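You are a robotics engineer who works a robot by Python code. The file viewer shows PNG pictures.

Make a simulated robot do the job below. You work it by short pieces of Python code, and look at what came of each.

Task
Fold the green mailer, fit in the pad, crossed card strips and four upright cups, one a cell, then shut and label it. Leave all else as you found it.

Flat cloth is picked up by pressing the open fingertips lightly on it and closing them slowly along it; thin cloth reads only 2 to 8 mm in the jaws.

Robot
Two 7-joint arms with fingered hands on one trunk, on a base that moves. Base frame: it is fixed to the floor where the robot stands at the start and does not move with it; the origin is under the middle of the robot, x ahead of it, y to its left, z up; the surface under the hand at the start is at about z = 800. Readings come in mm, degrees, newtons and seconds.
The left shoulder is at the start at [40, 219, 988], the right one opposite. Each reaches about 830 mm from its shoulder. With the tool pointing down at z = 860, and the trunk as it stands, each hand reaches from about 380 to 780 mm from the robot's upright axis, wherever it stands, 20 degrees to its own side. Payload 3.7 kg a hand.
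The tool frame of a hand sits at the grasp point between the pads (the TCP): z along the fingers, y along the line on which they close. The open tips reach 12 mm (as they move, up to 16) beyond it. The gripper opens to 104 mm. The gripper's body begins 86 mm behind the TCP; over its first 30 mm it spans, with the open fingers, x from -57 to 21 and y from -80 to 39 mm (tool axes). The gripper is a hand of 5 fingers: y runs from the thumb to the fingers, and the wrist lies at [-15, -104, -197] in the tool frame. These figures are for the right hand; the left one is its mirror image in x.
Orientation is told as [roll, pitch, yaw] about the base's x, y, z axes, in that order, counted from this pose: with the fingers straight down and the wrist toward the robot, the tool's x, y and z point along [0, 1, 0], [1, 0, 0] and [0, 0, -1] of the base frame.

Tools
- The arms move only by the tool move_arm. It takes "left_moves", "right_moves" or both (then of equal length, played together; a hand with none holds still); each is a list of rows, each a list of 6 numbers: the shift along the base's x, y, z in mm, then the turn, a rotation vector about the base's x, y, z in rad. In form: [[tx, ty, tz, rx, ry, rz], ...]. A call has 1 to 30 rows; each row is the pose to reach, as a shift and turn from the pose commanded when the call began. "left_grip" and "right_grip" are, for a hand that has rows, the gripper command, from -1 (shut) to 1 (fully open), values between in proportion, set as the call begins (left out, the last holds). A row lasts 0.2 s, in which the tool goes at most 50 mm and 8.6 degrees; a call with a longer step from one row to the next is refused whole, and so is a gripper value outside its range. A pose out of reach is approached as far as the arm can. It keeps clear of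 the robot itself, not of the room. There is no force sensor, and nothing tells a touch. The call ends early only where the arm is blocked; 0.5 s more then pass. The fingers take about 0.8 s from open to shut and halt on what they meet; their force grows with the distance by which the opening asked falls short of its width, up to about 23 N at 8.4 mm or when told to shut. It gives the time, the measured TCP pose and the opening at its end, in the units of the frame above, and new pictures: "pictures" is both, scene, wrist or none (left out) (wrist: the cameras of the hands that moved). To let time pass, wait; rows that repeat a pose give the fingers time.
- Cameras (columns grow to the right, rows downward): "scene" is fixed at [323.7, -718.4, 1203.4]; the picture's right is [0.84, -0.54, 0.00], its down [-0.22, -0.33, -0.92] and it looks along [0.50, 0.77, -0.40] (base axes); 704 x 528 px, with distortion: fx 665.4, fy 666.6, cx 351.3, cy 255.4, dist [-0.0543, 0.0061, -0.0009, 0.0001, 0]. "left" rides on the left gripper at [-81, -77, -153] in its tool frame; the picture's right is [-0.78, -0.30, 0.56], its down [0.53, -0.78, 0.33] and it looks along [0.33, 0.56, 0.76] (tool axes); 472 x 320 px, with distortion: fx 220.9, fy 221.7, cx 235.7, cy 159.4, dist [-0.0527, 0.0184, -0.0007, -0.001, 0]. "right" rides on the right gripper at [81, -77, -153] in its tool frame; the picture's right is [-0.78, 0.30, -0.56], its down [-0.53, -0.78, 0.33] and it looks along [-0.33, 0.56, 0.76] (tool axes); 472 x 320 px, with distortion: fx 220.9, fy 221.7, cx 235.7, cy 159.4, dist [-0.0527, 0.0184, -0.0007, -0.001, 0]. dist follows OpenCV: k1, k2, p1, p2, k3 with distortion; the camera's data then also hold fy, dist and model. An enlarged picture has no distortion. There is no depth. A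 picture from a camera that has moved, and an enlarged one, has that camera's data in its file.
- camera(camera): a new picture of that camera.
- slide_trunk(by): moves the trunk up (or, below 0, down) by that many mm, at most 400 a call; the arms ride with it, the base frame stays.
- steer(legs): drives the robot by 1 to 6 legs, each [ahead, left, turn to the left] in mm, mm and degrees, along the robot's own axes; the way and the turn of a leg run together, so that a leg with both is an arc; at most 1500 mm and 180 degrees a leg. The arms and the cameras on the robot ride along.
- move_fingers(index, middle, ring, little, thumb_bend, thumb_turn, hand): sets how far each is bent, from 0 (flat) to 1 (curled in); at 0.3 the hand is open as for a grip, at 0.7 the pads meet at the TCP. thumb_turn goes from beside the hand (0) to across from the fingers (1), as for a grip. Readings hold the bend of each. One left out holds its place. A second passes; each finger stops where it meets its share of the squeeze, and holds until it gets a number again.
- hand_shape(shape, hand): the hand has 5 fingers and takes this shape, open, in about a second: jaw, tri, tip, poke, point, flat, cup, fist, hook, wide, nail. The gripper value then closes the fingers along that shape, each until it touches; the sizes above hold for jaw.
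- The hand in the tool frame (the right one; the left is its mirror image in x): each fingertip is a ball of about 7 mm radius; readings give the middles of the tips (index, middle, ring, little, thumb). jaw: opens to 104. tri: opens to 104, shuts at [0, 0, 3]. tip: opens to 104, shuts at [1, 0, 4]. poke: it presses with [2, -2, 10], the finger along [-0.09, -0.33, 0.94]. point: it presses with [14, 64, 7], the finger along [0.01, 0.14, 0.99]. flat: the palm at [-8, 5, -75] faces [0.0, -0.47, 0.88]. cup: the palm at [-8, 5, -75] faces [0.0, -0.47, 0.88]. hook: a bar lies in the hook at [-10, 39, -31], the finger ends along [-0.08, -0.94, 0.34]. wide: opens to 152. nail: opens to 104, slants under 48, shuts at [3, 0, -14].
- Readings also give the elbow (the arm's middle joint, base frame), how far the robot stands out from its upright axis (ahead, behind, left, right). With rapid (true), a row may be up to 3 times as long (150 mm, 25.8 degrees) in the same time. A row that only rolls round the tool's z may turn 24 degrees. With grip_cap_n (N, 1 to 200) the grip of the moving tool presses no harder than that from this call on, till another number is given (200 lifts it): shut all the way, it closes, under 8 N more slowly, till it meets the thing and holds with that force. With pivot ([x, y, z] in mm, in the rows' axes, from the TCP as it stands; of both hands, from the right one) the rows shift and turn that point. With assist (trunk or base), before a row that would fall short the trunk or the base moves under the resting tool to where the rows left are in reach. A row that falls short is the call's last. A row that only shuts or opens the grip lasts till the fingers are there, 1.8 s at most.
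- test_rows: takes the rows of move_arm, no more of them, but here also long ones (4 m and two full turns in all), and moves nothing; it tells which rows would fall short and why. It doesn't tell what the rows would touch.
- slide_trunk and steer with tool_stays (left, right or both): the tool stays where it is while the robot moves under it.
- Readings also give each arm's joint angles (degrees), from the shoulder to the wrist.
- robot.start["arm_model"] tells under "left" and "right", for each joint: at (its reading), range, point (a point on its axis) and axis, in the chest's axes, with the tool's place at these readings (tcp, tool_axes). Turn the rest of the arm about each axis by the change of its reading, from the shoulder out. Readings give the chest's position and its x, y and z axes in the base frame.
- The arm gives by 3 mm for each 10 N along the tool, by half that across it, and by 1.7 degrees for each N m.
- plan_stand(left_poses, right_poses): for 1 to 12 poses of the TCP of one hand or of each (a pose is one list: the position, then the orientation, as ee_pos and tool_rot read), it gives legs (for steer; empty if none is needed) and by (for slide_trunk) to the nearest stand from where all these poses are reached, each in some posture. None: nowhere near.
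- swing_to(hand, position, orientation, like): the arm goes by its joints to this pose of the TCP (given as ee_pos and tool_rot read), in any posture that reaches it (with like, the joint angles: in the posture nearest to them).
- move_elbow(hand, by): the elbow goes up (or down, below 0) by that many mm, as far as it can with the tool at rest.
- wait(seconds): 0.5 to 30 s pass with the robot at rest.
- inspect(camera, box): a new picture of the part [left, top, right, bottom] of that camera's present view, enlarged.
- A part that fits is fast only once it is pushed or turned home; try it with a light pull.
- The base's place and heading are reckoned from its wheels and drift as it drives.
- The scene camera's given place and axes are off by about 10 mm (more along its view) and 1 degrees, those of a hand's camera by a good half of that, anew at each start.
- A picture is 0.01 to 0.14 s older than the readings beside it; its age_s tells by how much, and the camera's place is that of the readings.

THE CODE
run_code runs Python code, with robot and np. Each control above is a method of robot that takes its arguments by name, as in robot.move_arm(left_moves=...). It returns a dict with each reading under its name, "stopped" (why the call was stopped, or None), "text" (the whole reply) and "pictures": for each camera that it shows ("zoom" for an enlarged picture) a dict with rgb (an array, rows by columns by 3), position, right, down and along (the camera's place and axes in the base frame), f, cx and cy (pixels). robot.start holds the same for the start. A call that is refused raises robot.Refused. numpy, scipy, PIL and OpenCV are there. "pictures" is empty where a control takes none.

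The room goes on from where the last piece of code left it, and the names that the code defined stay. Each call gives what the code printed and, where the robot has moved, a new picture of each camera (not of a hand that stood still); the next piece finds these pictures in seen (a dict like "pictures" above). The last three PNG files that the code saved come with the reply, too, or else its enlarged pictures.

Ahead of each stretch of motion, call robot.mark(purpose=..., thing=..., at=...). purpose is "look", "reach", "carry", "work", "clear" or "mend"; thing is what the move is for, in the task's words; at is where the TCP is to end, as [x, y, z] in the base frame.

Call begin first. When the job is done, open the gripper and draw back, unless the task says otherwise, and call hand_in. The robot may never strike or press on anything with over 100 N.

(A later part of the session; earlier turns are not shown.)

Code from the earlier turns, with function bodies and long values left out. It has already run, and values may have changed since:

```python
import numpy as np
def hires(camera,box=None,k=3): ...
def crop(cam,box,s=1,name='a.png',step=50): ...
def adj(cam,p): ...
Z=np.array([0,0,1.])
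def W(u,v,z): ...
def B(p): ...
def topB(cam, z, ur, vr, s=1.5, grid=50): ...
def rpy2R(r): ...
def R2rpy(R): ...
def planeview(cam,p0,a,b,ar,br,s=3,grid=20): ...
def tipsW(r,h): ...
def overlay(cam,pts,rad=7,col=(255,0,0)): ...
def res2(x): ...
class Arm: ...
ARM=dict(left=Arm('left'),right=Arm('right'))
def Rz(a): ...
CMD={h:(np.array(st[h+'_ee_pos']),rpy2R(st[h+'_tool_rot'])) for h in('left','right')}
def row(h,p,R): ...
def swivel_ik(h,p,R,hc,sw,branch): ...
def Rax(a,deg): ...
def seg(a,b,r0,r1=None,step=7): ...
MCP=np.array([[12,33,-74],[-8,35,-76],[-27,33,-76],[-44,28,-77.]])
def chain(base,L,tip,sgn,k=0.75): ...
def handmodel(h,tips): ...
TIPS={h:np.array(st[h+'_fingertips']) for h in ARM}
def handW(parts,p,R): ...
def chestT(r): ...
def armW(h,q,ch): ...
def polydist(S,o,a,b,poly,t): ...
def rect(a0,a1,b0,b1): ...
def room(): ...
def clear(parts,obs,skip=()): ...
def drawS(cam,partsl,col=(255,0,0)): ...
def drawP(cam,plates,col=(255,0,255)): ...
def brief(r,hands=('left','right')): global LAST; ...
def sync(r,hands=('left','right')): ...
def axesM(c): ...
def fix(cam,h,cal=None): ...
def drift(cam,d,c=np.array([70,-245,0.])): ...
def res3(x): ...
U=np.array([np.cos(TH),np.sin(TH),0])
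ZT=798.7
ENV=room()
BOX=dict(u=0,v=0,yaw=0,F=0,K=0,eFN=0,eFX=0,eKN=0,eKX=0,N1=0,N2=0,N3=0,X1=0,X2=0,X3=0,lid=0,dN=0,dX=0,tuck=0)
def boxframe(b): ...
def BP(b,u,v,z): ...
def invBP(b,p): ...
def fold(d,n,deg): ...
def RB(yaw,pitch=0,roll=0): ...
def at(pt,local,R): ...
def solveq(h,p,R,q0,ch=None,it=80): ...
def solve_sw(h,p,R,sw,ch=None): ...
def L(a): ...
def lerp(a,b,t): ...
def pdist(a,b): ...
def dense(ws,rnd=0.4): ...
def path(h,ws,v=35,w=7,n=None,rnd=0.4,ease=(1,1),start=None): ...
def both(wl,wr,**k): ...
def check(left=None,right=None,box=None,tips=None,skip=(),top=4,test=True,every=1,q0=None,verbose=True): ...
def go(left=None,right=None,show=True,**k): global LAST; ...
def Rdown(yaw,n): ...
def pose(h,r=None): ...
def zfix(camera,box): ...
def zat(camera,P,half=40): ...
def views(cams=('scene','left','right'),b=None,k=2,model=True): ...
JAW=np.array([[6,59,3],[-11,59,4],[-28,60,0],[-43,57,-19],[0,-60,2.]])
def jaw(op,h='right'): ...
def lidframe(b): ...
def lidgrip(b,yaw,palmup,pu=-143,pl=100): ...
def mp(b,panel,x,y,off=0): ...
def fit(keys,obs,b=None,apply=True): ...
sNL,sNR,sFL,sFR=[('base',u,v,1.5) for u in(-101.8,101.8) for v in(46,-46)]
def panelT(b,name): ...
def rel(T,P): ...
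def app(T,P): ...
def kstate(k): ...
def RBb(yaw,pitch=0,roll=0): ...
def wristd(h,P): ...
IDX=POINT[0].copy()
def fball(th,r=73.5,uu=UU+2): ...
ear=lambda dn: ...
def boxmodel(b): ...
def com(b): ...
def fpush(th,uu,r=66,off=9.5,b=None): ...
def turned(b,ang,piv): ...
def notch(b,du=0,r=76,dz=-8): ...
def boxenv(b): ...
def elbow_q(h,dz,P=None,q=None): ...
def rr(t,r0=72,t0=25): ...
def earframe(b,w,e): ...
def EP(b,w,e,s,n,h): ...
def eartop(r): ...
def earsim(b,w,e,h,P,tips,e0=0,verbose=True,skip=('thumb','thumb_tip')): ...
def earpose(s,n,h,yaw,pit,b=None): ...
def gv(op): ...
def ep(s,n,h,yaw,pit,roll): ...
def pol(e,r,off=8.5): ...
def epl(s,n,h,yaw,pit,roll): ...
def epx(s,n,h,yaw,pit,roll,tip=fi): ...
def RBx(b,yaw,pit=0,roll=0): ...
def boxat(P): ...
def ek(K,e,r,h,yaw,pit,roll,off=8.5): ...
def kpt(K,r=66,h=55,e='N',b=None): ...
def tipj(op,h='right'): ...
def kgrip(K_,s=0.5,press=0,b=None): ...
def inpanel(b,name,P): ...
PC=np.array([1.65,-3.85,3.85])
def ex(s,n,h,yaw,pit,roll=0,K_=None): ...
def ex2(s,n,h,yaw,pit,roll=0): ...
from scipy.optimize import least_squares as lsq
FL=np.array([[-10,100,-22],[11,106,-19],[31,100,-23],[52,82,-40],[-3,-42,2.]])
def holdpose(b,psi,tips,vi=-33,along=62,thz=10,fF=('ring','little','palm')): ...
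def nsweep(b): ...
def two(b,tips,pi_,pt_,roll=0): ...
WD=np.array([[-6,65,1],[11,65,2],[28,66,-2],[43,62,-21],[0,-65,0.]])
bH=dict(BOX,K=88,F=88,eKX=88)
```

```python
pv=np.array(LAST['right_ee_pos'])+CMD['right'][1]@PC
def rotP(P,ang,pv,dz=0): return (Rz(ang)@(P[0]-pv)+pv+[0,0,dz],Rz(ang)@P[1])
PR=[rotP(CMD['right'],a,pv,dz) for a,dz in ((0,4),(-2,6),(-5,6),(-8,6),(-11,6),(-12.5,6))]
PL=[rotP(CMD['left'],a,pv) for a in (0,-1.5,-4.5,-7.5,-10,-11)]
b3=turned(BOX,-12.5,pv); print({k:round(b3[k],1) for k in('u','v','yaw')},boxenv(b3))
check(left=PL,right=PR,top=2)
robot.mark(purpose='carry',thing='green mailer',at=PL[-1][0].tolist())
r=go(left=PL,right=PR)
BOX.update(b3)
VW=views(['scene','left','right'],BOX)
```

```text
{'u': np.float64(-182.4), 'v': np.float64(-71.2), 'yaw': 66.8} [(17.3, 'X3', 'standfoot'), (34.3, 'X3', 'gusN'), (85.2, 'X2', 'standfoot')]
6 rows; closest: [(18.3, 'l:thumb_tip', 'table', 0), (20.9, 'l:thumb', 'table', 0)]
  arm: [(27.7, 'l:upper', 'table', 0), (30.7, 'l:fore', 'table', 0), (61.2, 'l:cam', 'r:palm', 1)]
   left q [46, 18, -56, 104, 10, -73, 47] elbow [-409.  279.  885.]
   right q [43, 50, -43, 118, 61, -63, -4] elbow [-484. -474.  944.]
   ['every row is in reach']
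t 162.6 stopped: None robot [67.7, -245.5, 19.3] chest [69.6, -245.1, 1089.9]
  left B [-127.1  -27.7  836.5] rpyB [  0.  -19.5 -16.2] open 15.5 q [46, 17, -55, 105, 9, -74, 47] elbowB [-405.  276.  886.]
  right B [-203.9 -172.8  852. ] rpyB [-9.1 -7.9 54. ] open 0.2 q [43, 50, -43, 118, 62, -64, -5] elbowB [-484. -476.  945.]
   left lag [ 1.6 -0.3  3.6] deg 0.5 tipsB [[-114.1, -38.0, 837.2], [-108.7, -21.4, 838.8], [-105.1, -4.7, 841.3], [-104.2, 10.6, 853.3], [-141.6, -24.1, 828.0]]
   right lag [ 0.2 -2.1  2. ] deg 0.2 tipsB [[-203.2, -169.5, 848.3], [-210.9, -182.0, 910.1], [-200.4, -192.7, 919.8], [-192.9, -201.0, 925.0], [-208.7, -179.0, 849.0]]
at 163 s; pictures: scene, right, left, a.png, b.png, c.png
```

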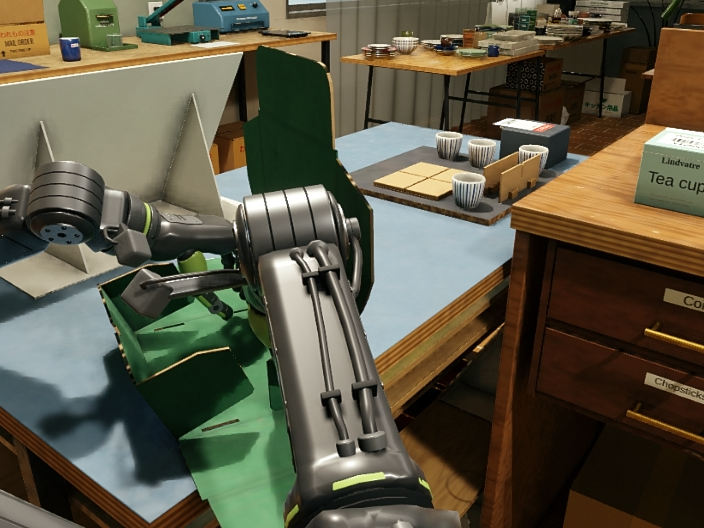

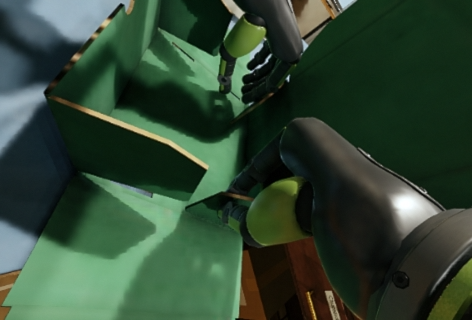

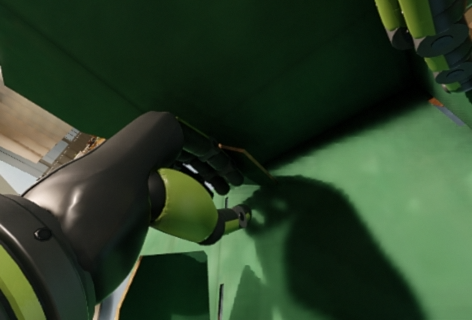

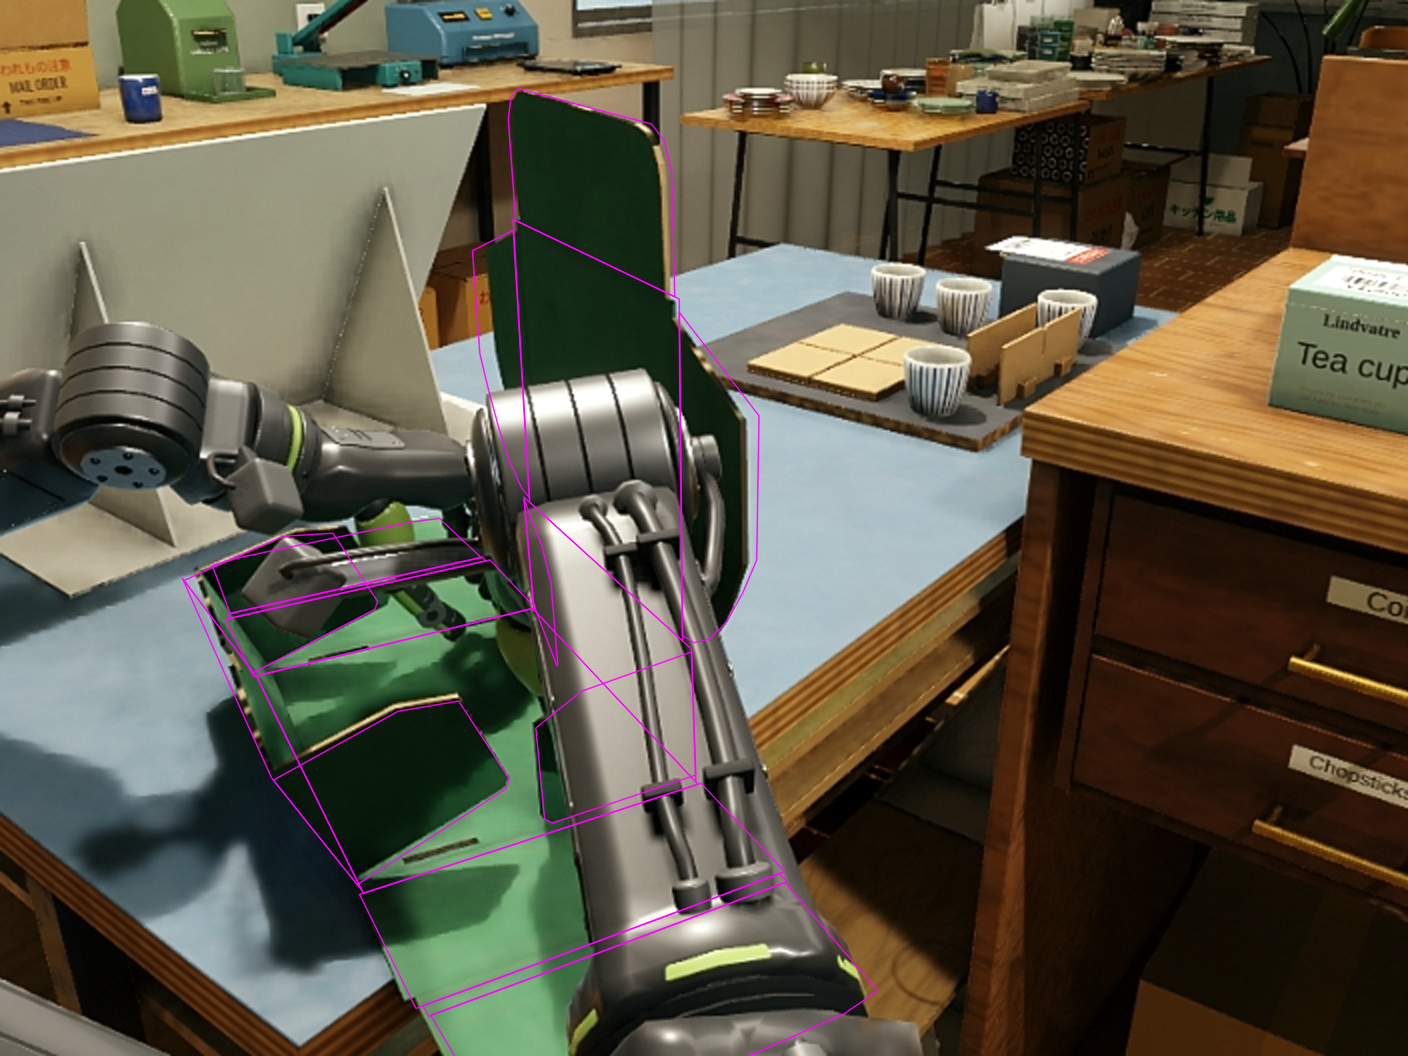

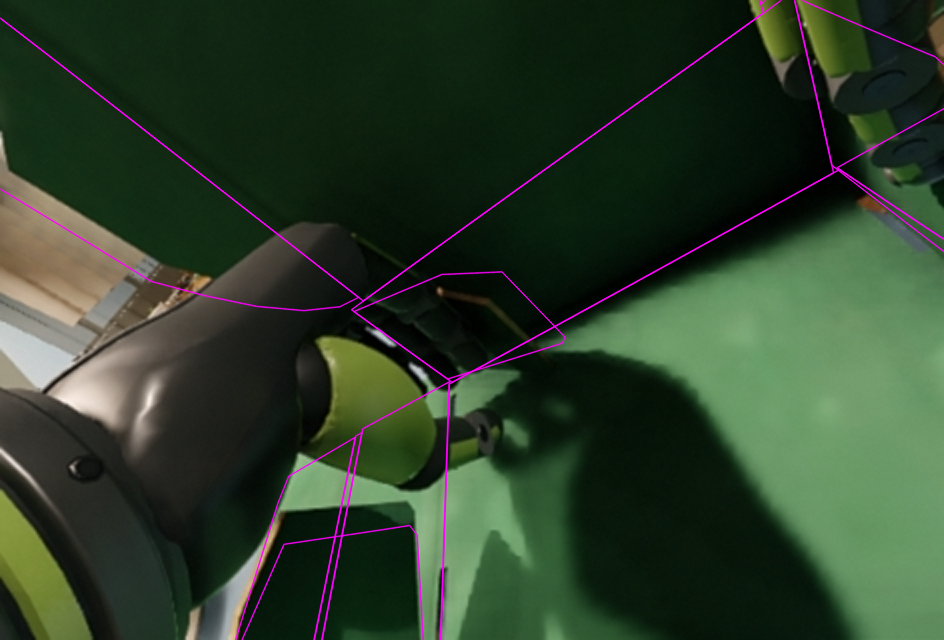

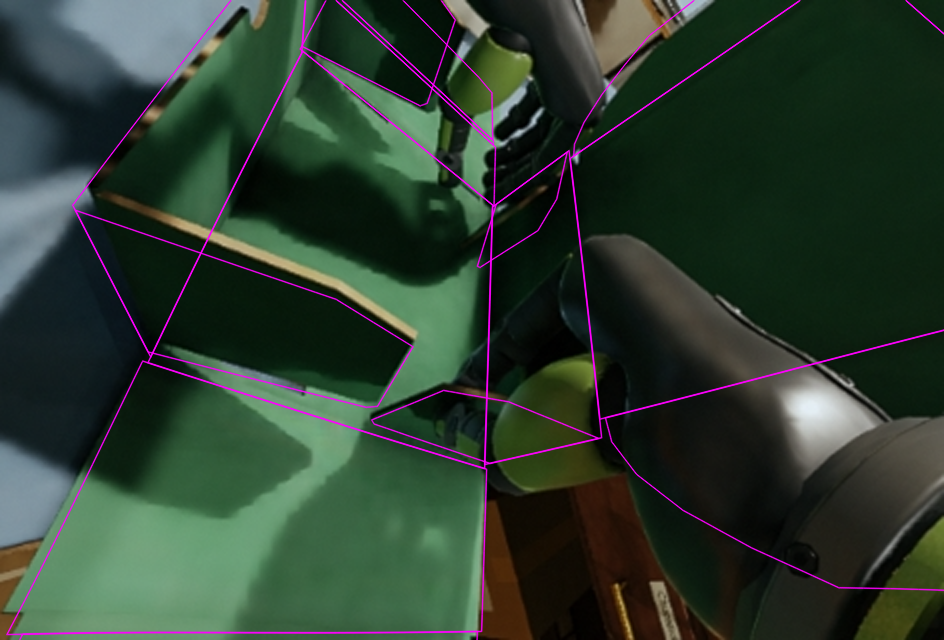

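```python
hover=(BP(BOX,80,48,122),RBb(-70,-4,-10))
w1=(CMD['left'][0]+12*boxframe(BOX)[2]+[0,0,40]+5*boxframe(BOX)[1],RBb(-82,-14,-2))
w2=(BP(BOX,72,-10,112),RBb(-76,-9,-6))
PL=path('left',[w1,w2,hover],v=24)
wl,q=check(left=PL,box=dict(BOX,eKX=160),top=8,skip=('eKX','eKN'))
robot.mark(purpose='reach',thing='front wall and far ear, to hold both walls upright',at=hover[0].tolist())
r=go(left=PL)
r=robot.slide_trunk(by=100,tool_stays='both'); brief(r)
r=robot.hand_shape(shape='wide',hand='left'); brief(r,['left']); WIDE=TIPS['left'].copy(); print(WIDE)
for h in ARM: print(h,(np.array(r[h+'_ee_pos'])-CMD[h][0]).round(1))
BOX.update(eKX=87)
VW=views(['scene','left','right'],BOX)
```

```text
8 rows; closest: [(20.3, 'l:middle', 'lid', 0), (21.2, 'l:middle', 'K', 0), (22.4, 'l:middle_tip', 'eFX', 6), (22.8, 'l:thumb', 'eFX', 1), (22.8, 'l:thumb_tip', 'eFX', 5), (23.6, 'l:index', 'lid', 0), (23.9, 'l:ring', 'lid', 0), (24.0, 'l:index', 'K', 0)]
  arm: [(58.5, 'l:upper', 'table', 7), (62.5, 'l:fore', 'table', 6), (67.1, 'l:cam', 'r:palm', 0)]
   left q [51, 18, -42, 118, 28, -105, 55] elbow [-388.  284.  912.]
   ['every row is in reach']
t 164.6 stopped: None robot [67.7, -245.5, 19.3] chest [68.6, -245.2, 1089.6]
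  left B [-193.9   20.3  923.1] rpyB [-9.9 -4.3 -2.9] open 15.1 q [52, 18, -42, 118, 29, -105, 56] elbowB [-386.  285.  917.]
   left lag [ 1.2 -0.9  2.4] deg 0.4 tipsB [[-179.3, 12.7, 920.8], [-177.2, 30.0, 919.2], [-176.6, 47.3, 919.0], [-175.7, 64.1, 928.7], [-210.5, 20.1, 919.0]]
t 166.7 stopped: None robot [67.7, -245.5, 19.3] chest [70.5, -245.9, 1187.9]
  left B [-194.2   21.1  921.9] rpyB [-9.9 -4.1 -3. ] open 15.1 q [40, 22, -48, 116, 20, -90, 57] elbowB [-434.  308.  972.]
  right B [-204.  -172.9  851.7] rpyB [-9.2 -7.9 54.1] open 0.2 q [33, 49, -47, 111, 54, -51, -10] elbowB [-507. -470. 1012.]
t 167.6 stopped: None robot [67.7, -245.5, 19.3] chest [70.5, -245.9, 1187.9]
  left B [-193.8   21.1  923.7] rpyB [-9.9 -4.1 -3. ] open 149.4 q [40, 22, -48, 116, 20, -90, 57] elbowB [-432.  309.  970.]
[[ -5.3  80.4 -12.3]
 [ 11.4  81.  -11. ]
 [ 26.7  80.  -13.8]
 [ 47.4  73.4 -31.9]
 [  0.8 -81.5 -14.8]]
left [1.3 0.2 3. ]
right [ 0.9 -2.   1.8]
at 168 s; pictures: scene, left, a.png, b.png, c.png
```

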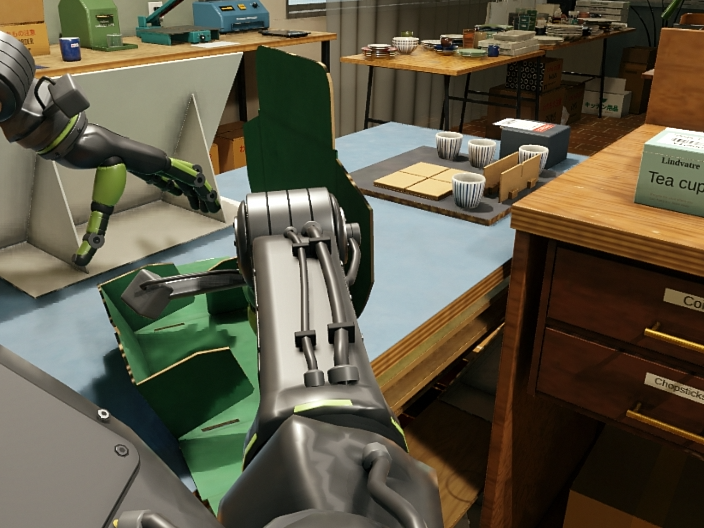

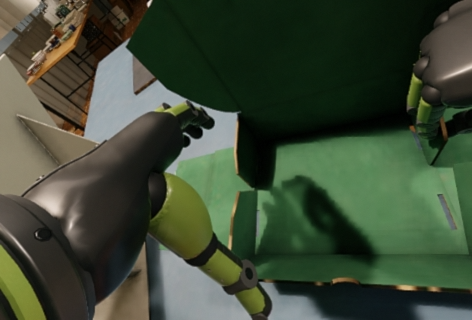

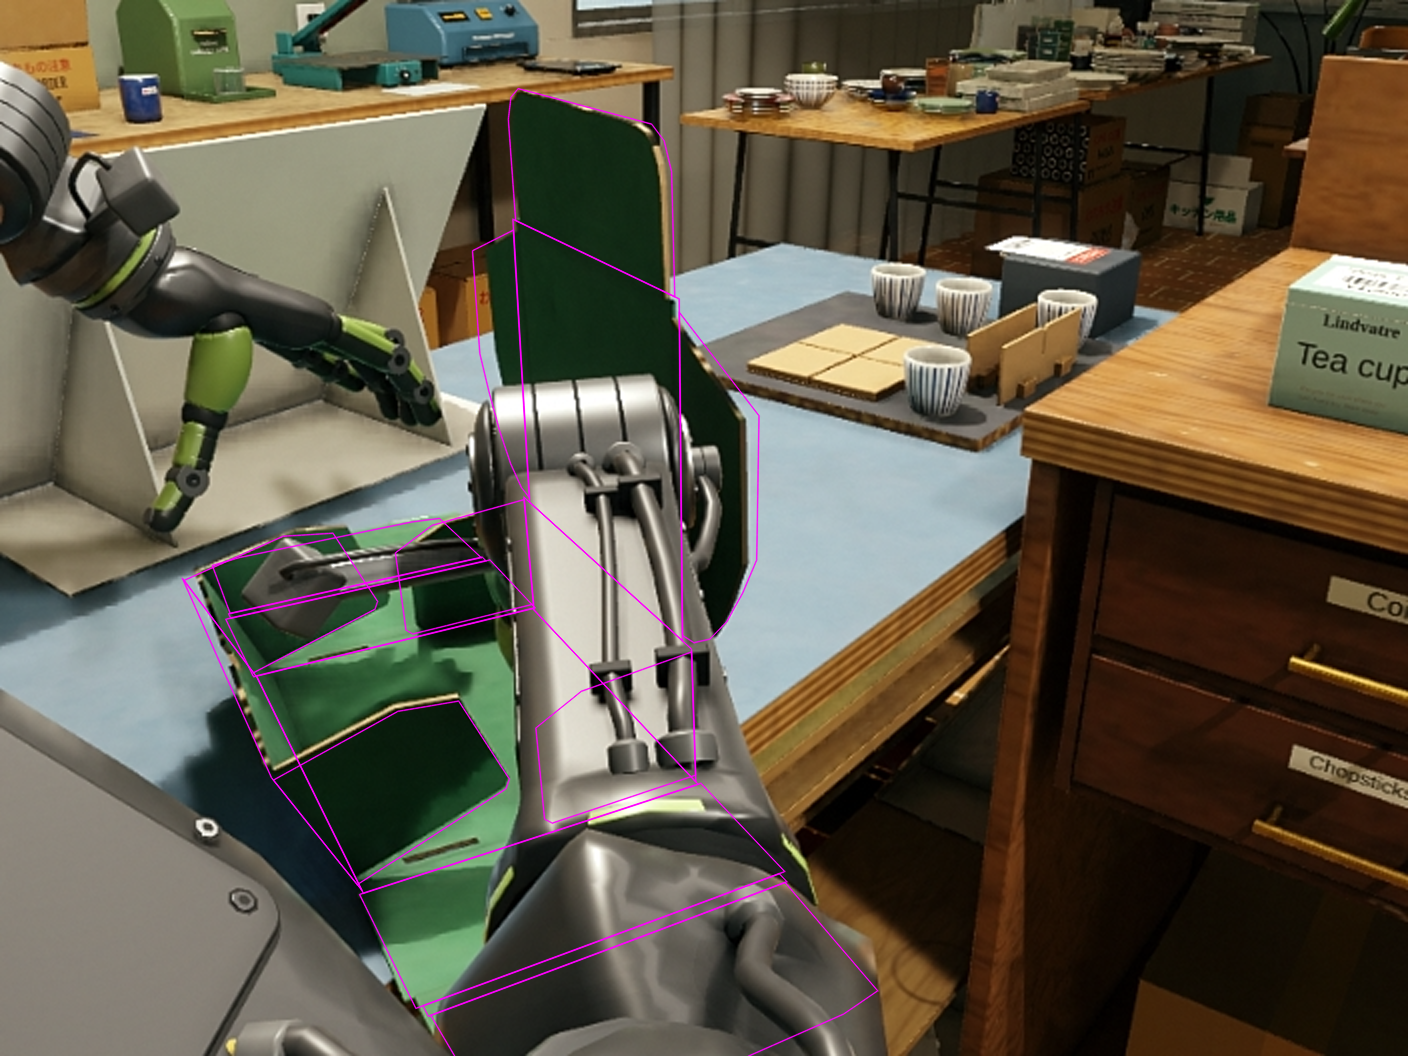

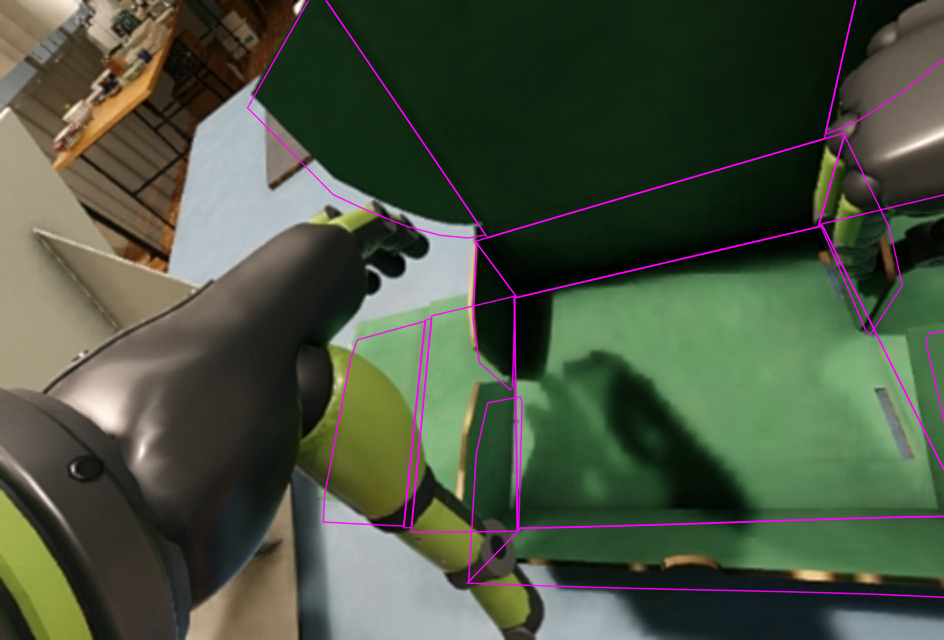

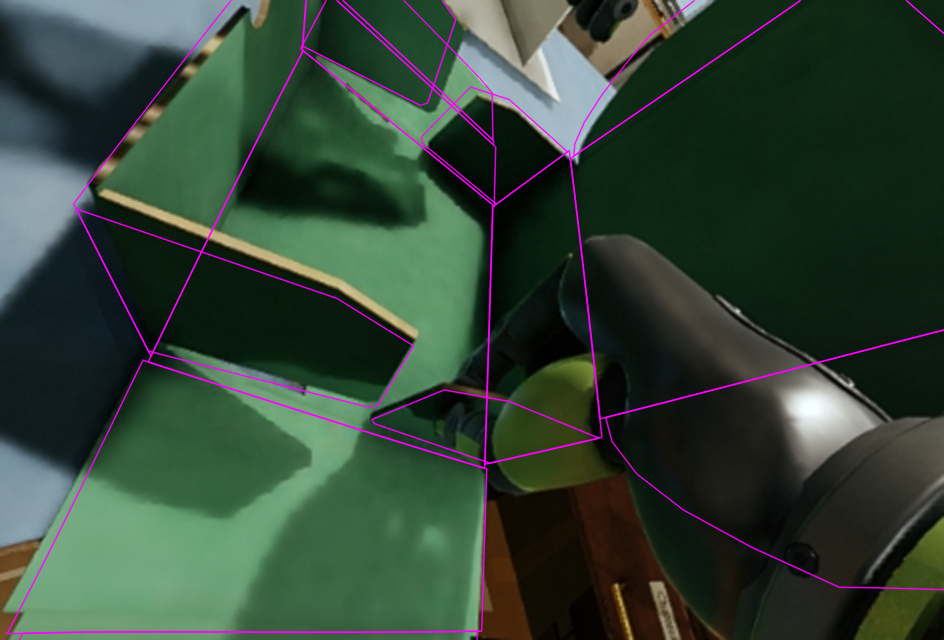

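```python
import inspect as _i
print(sNL,sNR,sFL,sFR)
VW=views(model=False)
```

```text
('base', -101.8, 46, 1.5) ('base', -101.8, -46, 1.5) ('base', 101.8, 46, 1.5) ('base', 101.8, -46, 1.5)
at 168 s; pictures: a.png, b.png, c.png
```

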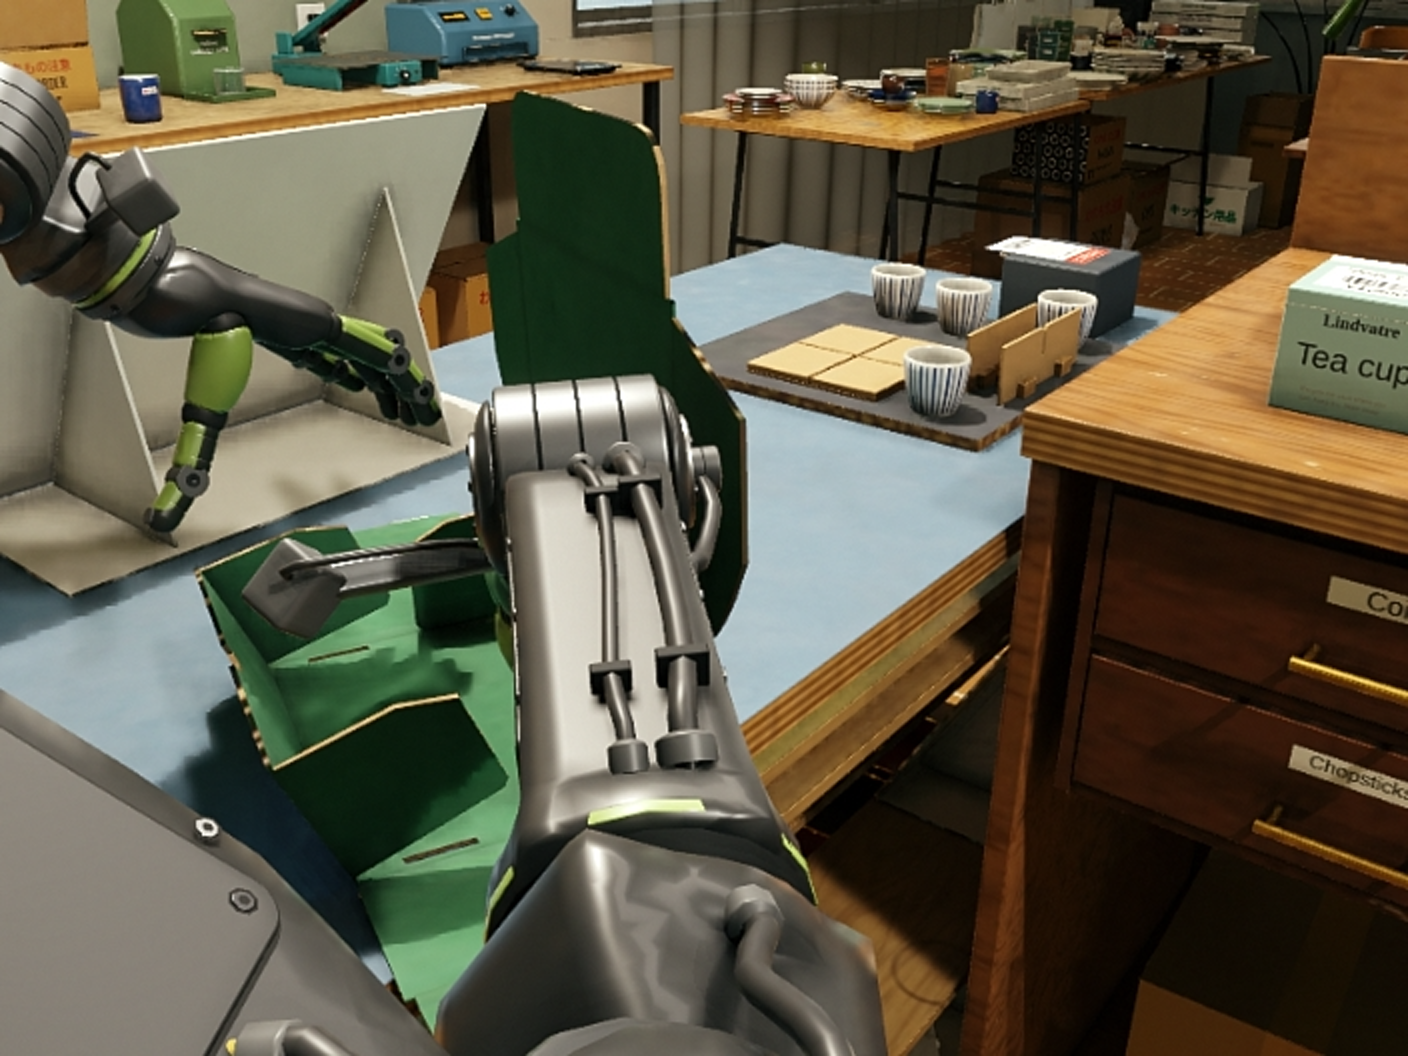

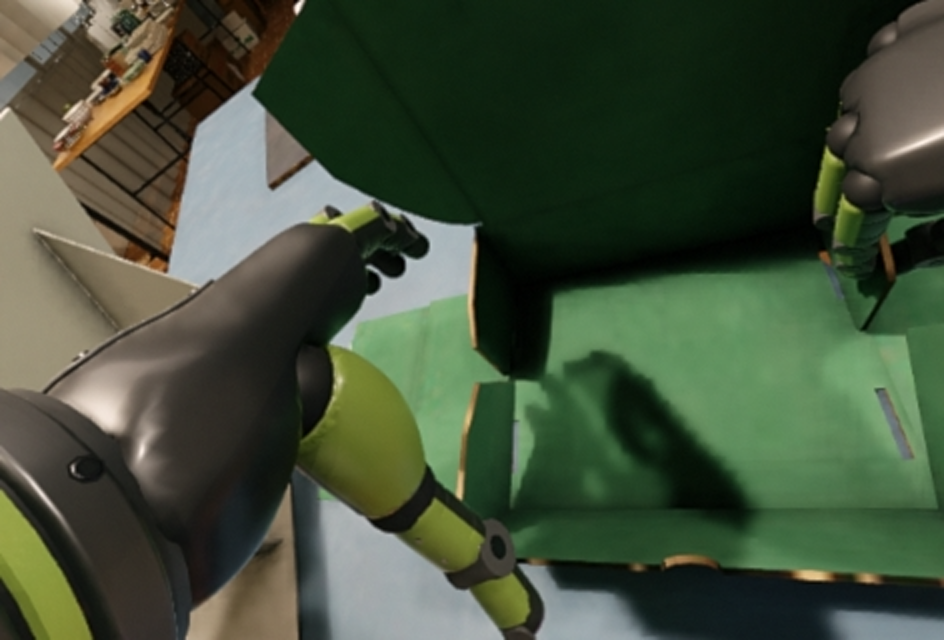

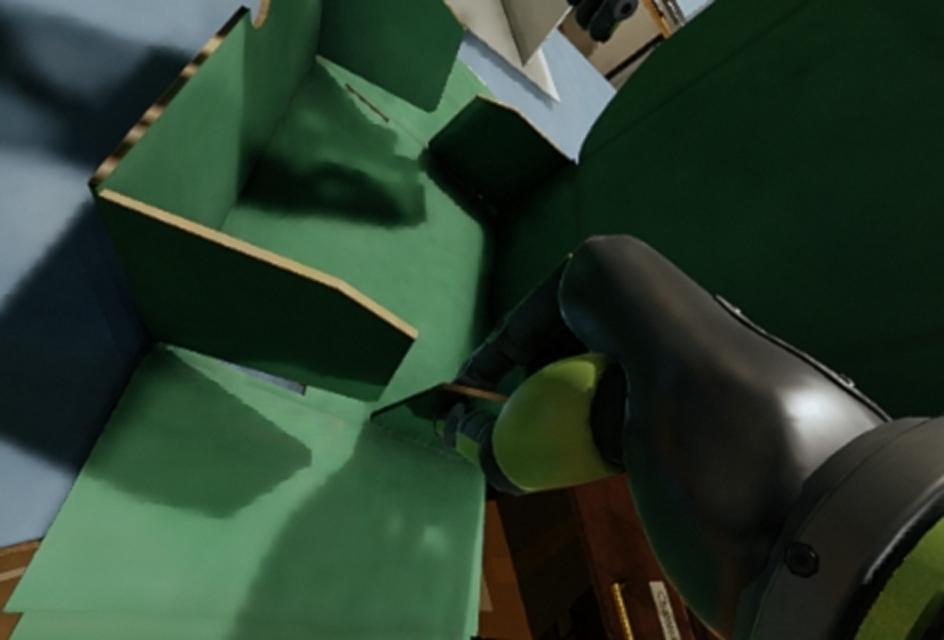

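```python
S,L,Rr=VW['scene'],VW['left'],VW['right']
obs=[(S,2,(441,851),sNL),(S,2,(340,654),sFL),(S,2,(272,769),('F',-105,78,0)),(S,2,(197,571),('F',105,78,0)),(S,2,(459,696),('eFN',81.7,60.3,0)),
(L,2,(894,423),sNL),(L,2,(474,349),('eKX',81.7,60.3,0)),(L,2,(476,386),('eFX',81.7,60.3,0)),
(Rr,2,(92,188),('F',-105,78,0)),(Rr,2,(416,334),('eFN',81.7,60.3,0)),(Rr,2,(478,95),('eKX',81.7,60.3,0)),(Rr,2,(372,417),('eKN',81.7,6,0)),(Rr,2,(367,103),sFL),(Rr,2,(339,287),('eFN',58,72.7,0)),(L,2,(477,228),('K',105,78,0))]
b=fit(['u','v','yaw','F','K','eFN','eFX','eKN','eKX'],obs)
VW=views()
```

```text
{'u': -176.9, 'v': -71.1, 'yaw': 64.7, 'F': 66.5, 'K': 91.8, 'eFN': 86.0, 'eFX': 98.9, 'eKN': 91.3, 'eKX': 86.3} res mm [1.3 0.2 0.8 0.6 0.7 1.9 0.8 0.9 0.9 0.8 1.7 0.1 1.8 1.2 1.8]
at 168 s; pictures: a.png, b.png, c.png
```

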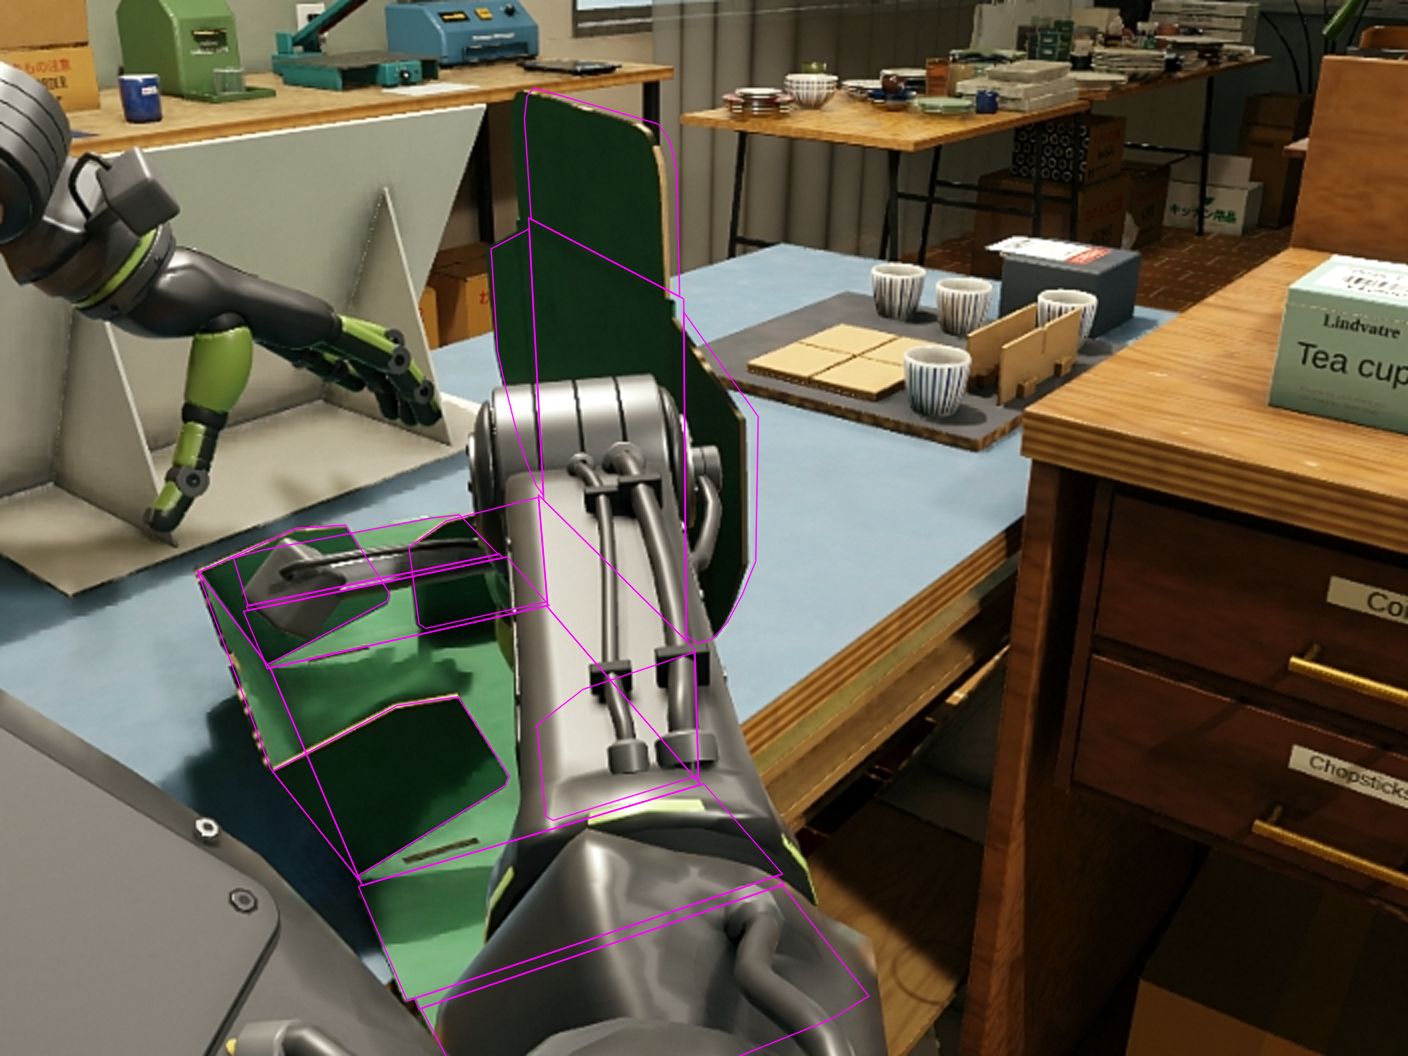

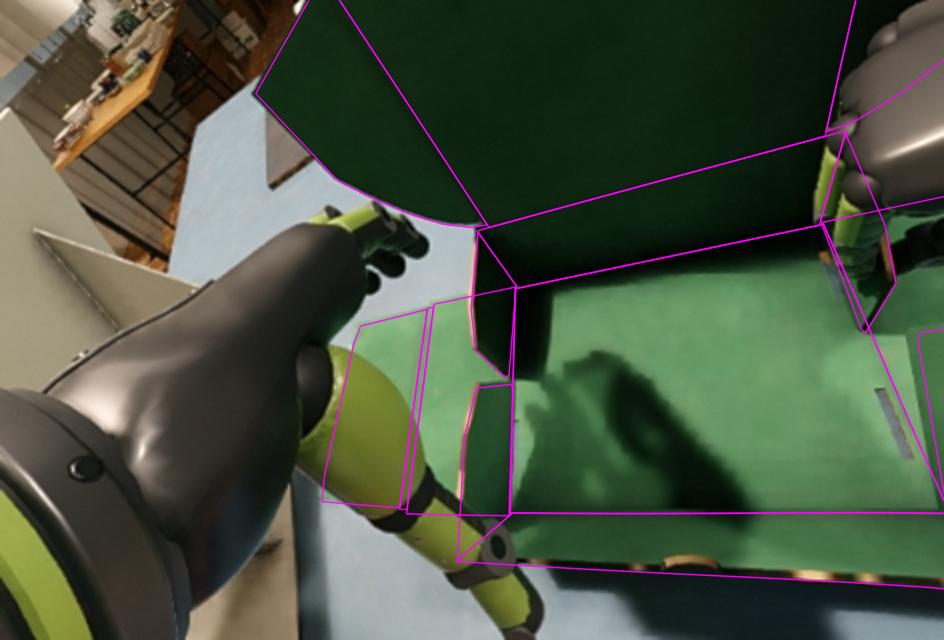

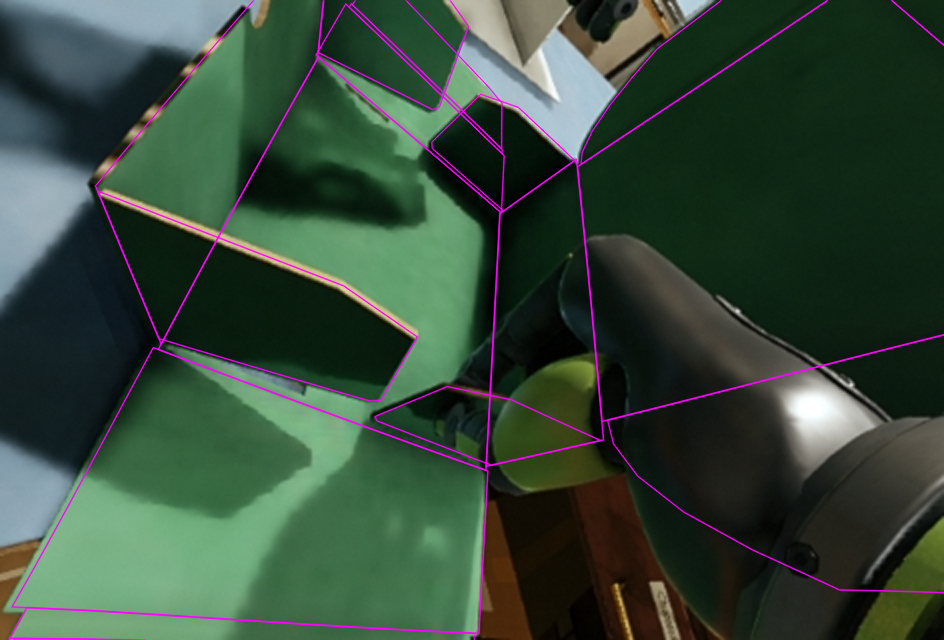

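```python
print(JAW); print(WIDE); print(TIPS['left'], TIPS['right'])
b=dict(BOX)
def ib(P): return np.round(invBP(BOX,P),1)
print('left tips box',[ib(t) for t in tipsW(LAST,'left')])
print('right tips box',[ib(t) for t in tipsW(LAST,'right')])
JOL=np.array(jaw(104,'left')); print(JOL)
```

```text
[[  6.  59.   3.]
 [-11.  59.   4.]
 [-28.  60.   0.]
 [-43.  57. -19.]
 [  0. -60.   2.]]
[[ -5.3  80.4 -12.3]
 [ 11.4  81.  -11. ]
 [ 26.7  80.  -13.8]
 [ 47.4  73.4 -31.9]
 [  0.8 -81.5 -14.8]]
[[ -5.3  80.4 -12.3]
 [ 11.4  81.  -11. ]
 [ 26.7  80.  -13.8]
 [ 47.4  73.4 -31.9]
 [  0.8 -81.5 -14.8]] [[  2.    2.6   3.8]
 [ -9.1  -3.4 -58.4]
 [-25.3  -4.5 -65.9]
 [-36.9  -6.1 -69.6]
 [  0.5  -8.1   1.8]]
left tips box [array([103.3, -19.8, 143.7]), array([118.6, -14.5, 139.6]), array([132.6,  -7.7, 139.7]), array([151.5,   8.2, 153.5]), array([ 48. , 132.2, 133.6])]
right tips box [array([-100.3,  -18.3,   49.4]), array([-114.8,  -16.5,  111.2]), array([-120. ,  -30.6,  120.9]), array([-124.3,  -40.9,  126.2]), array([-111.2,  -17.4,   50.1])]
[[ -6.  59.   3.]
 [ 11.  59.   4.]
 [ 28.  60.   0.]
 [ 43.  57. -19.]
 [ -0. -60.   2.]]
at 168 s; pictures: none, as the robot has not moved
```

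```python
def wide(span):
    t=(span-119)/(162-119); T=JOL+(np.array(WIDE)-JOL)*t; T[:,2]+=4*2.0*t*(1-t); return T
b=dict(BOX); b2=dict(b,F=88,K=88)
for uth,roll in ((60,-10),(45,-10),(30,-10),(45,0),(45,-20)):
    pt=mp(b2,'F',uth,78.1)+7.5*Z; pi_=mp(b2,'eKX',52,73.1)+7*Z
    sp=np.linalg.norm(pt-pi_); T=wide(sp); P,x=two(b,T,pi_,pt,roll)
    print('uth',uth,'roll',roll,'span',sp.round(1),x.round(1),'wristd',wristd('left',P).round(), 'tips',[ib(P[0]+P[1]@t).tolist() for t in T[:4]])
    check(left=path('left',[P]),box=dict(b,F=88),tips=dict(left=T),test=False,top=6)
```

```text
uth 60 roll -10 span 135.0 [-66.4   1.4] wristd 412.0 tips [[108.4, -37.1, 83.4], [123.5, -30.6, 79.3], [138.9, -24.2, 80.0], [155.7, -12.5, 95.5]]
3 rows; closest: [(-0.0, 'l:thumb_tip', 'F', 2), (2.9, 'l:index_tip', 'eKX', 2), (4.7, 'l:thumb', 'F', 2), (8.1, 'l:middle_tip', 'eKX', 2), (8.4, 'l:index', 'eKX', 2), (11.6, 'l:middle', 'eKX', 2)]
  arm: [(132.0, 'l:cam', 'r:palm', 2), (133.5, 'l:cam', 'r:index', 2), (150.1, 'l:thumb', 'r:palm', 0)]
   left q [41, 20, -48, 103, 23, -85, 54] elbow [-425.  291.  970.]
uth 45 roll -10 span 141.1 [-60.8   1.2] wristd 410.0 tips [[108.4, -37.1, 83.4], [122.8, -29.3, 79.3], [137.1, -21.2, 79.8], [153.1, -7.1, 95.1]]
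3 rows; closest: [(-0.0, 'l:thumb_tip', 'F', 2), (2.9, 'l:index_tip', 'eKX', 2), (6.2, 'l:thumb', 'F', 2), (7.4, 'l:middle_tip', 'eKX', 2), (8.4, 'l:index', 'eKX', 2), (11.0, 'l:middle', 'eKX', 2)]
  arm: [(121.1, 'l:cam', 'r:palm', 2), (122.6, 'l:cam', 'r:index', 2), (147.6, 'l:thumb', 'r:palm', 0)]
   left q [41, 17, -49, 103, 18, -89, 60] elbow [-426.  277.  964.]
uth 30 roll -10 span 148.4 [-55.7   1.1] wristd 411.0 tips [[108.4, -37.0, 83.4], [122.0, -28.1, 79.3], [135.2, -18.7, 79.6], [150.3, -2.1, 94.6]]
4 rows; closest: [(-0.0, 'l:thumb_tip', 'F', 3), (2.9, 'l:index_tip', 'eKX', 3), (6.3, 'l:thumb', 'F', 3), (6.7, 'l:middle_tip', 'eKX', 3), (8.4, 'l:index', 'eKX', 3), (10.5, 'l:middle', 'eKX', 3)]
  arm: [(110.6, 'l:cam', 'r:palm', 3), (112.2, 'l:cam', 'r:index', 3), (134.9, 'l:thumb', 'r:palm', 1)]
   left q [40, 15, -50, 103, 13, -92, 65] elbow [-426.  264.  959.]
uth 45 roll 0 span 141.1 [-60.9   0.8] wristd 423.0 tips [[108.4, -37.1, 83.4], [123.2, -29.1, 82.2], [137.3, -21.3, 85.6], [150.7, -8.5, 104.2]]
4 rows; closest: [(-0.0, 'l:thumb_tip', 'F', 3), (2.9, 'l:index_tip', 'eKX', 3), (6.3, 'l:thumb', 'F', 3), (8.4, 'l:index', 'eKX', 3), (9.3, 'l:middle_tip', 'eKX', 3), (12.8, 'l:middle', 'eKX', 3)]
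  arm: [(96.1, 'l:cam', 'r:palm', 3), (98.1, 'l:cam', 'r:index', 3), (129.5, 'l:cam', 'r:wrist', 1)]
   left q [45, 14, -54, 100, 14, -96, 58] elbow [-407.  259.  977.]
uth 45 roll -20 span 141.1 [-60.8   1.7] wristd 403.0 tips [[108.4, -37.1, 83.4], [121.9, -29.6, 76.5], [136.1, -21.6, 74.2], [154.1, -6.3, 85.6]]
4 rows; closest: [(-0.0, 'l:thumb_tip', 'F', 3), (2.9, 'l:index_tip', 'eKX', 3), (5.5, 'l:middle_tip', 'eKX', 3), (6.0, 'l:thumb', 'F', 3), (8.3, 'l:index', 'eKX', 3), (9.1, 'l:middle', 'eKX', 3)]
  arm: [(135.3, 'l:thumb', 'r:palm', 3), (135.5, 'l:thumb_tip', 'r:palm', 3)]
   left q [36, 20, -44, 105, 22, -80, 61] elbow [-446.  294.  952.]
at 168 s; pictures: none, as the robot has not moved
```

```python
b=dict(BOX); b2=dict(b,F=88,K=88); UT=50
T=wide(139)
def holdpose(b,Fa,dth,dix,T,uth=UT,roll=-10,out=0):
    bb=dict(b,F=Fa); o,a,c=boxframe(b)
    n=np.cos(np.radians(Fa-out))*c+np.sin(np.radians(Fa-out))*Z
    pt=mp(bb,'F',uth,78.1)+(7.5+dth)*n
    pi_=mp(dict(b,K=88),'eKX',52,73.1)+(7+dix)*Z
    return two(b,T,pi_,pt,roll)[0]
P=holdpose(b,b['F'],9,26,T,out=8)
pl=path('left',[P],v=25,w=5)
check(left=pl,box=b,tips=dict(left=T),top=6)
robot.mark(purpose='reach',thing='green mailer, front wall',at=P[0].round().tolist())
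r=go(left=pl,left_grip=0.68)
print(TIPS['left'],np.linalg.norm(TIPS['left'][0]-TIPS['left'][4]))
print([ib(t).tolist() for t in tipsW(r,'left')])
```

```text
3 rows; closest: [(8.9, 'l:thumb_tip', 'F', 2), (14.6, 'l:thumb', 'F', 2), (31.6, 'l:middle_tip', 'eKX', 2), (33.6, 'l:middle_tip', 'eFX', 2), (33.7, 'l:index_tip', 'eKX', 2), (34.7, 'l:middle', 'eFX', 2)]
  arm: [(137.0, 'l:cam', 'r:cam', 2), (148.3, 'l:palm', 'r:palm', 2), (153.7, 'l:index', 'r:palm', 0)]
   left q [35, 25, -51, 117, 14, -83, 58] elbow [-456.  317.  955.]
   ['every row is in reach']
t 168.7 stopped: None robot [67.7, -245.5, 19.3] chest [70.4, -246.0, 1187.9]
  left B [-198.    23.1  892.1] rpyB [-10.1  -7.6  -3. ] open 129.6 q [35, 25, -50, 117, 14, -84, 58] elbowB [-456.  319.  958.]
   left lag [ 1.8 -0.2  0.7] deg 0.1 tipsB [[-129.7, 14.6, 905.4], [-127.3, 30.9, 902.6], [-126.3, 46.8, 903.2], [-130.9, 67.4, 920.5], [-269.7, 27.8, 887.7]]
[[ -5.5  69.8  -3.2]
 [ 11.2  70.9  -3.1]
 [ 26.8  71.2  -6.5]
 [ 43.7  67.8 -27.7]
 [  0.  -71.8  -5.2]] 141.72088766303997
[[97.6, -6.0, 106.7], [113.4, -1.2, 103.9], [128.3, 4.6, 104.5], [144.9, 17.7, 121.8], [49.8, 126.2, 89.0]]
at 169 s; pictures: scene, left
```

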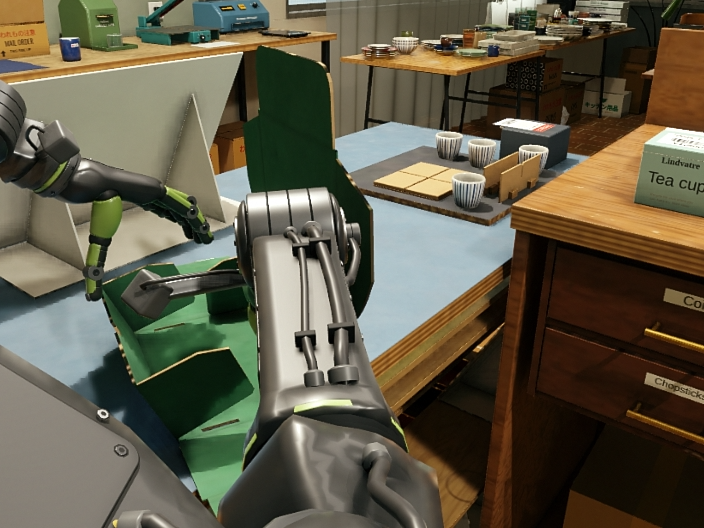

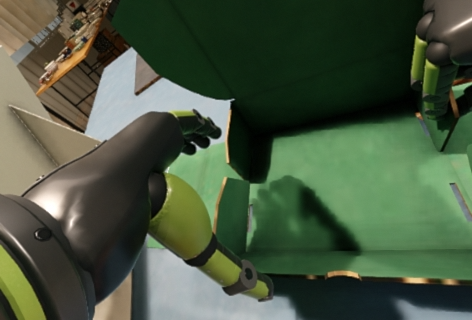

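```python
T=TIPS['left'].copy(); UT=44; b=dict(BOX)
def holdpose2(b,Fa,na,dth,dix,T,uth=UT,roll=-10,corr=np.zeros(3)):
    bb=dict(b,F=Fa); o,a,c=boxframe(b)
    n=np.cos(np.radians(na))*c+np.sin(np.radians(na))*Z
    rad=np.cos(np.radians(Fa))*c+np.sin(np.radians(Fa))*Z
    pt=mp(bb,'F',uth,78.1)+7.5*n+dth*rad+corr
    pi_=mp(dict(b,K=88),'eKX',52,73.1)+(7+dix)*Z-1.0*a+corr
    return two(b,T,pi_,pt,roll)[0]
corr=-1.2*U-0.5*Z
ws=[holdpose2(b,Fa,na,dth,dix,T,uth=ut,corr=corr) for Fa,na,dth,dix,ut in ((66.5,72,2,20,45),(67,73,-0.7,18,44),(72,75,-1.2,14,44),(77,78,-2,10,44),(82,81,-3,6,44),(86,83,-4.2,3,44),(88,84,-5,2,44),(88,84,-5.5,2,44))]
check(left=ws,box=[dict(b,F=f) for f in (66.5,67,72,77,82,86,88,88)],tips=dict(left=T),skip=(),top=8)
robot.mark(purpose='work',thing='green mailer, front wall',at=ws[-1][0].round().tolist())
r=go(left=ws)
print(TIPS['left'],np.linalg.norm(TIPS['left'][0]-TIPS['left'][4]))
print([ib(t).tolist() for t in tipsW(r,'left')])
VW=views(b=dict(BOX,F=88))
```

```text
8 rows; closest: [(-6.0, 'l:thumb_tip', 'F', 7), (-3.4, 'r:index_tip', 'eKN', 0), (-3.2, 'r:thumb_tip', 'eKN', 0), (-2.1, 'r:index', 'eKN', 0), (-1.2, 'l:thumb', 'F', 7), (0.2, 'r:thumb', 'eKN', 0), (4.5, 'l:index_tip', 'eKX', 6), (7.9, 'l:middle_tip', 'eKX', 5)]
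  arm: [(117.3, 'l:cam', 'r:palm', 7), (119.0, 'l:cam', 'r:index', 7), (126.1, 'l:cam', 'r:cam', 1)]
   left q [39, 18, -50, 105, 14, -87, 60] elbow [-434.  280.  958.]
   ['every row is in reach']
t 170.6 stopped: None robot [67.7, -245.5, 19.3] chest [70.7, -246.1, 1187.9]
  left B [-168.6    9.8  878.1] rpyB [-9.8 -1.8  3.8] open 127.3 q [39, 17, -49, 106, 14, -88, 60] elbowB [-433.  279.  957.]
   left lag [-0.2 -0.7  1. ] deg 0.3 tipsB [[-98.8, 9.5, 884.4], [-98.7, 26.0, 881.5], [-99.5, 41.9, 882.2], [-104.7, 61.9, 900.1], [-239.4, 5.8, 880.9]]
[[ -5.5  69.8  -3.2]
 [ 11.2  70.9  -3.1]
 [ 26.8  71.2  -6.5]
 [ 43.7  67.8 -27.7]
 [ -0.2 -70.8  -5.1]] 140.71268599525771
[[106.3, -36.1, 85.7], [121.2, -29.2, 82.8], [135.3, -21.7, 83.5], [151.1, -8.4, 101.4], [42.9, 89.4, 82.2]]
at 171 s; pictures: scene, left, a.png, b.png, c.png
```

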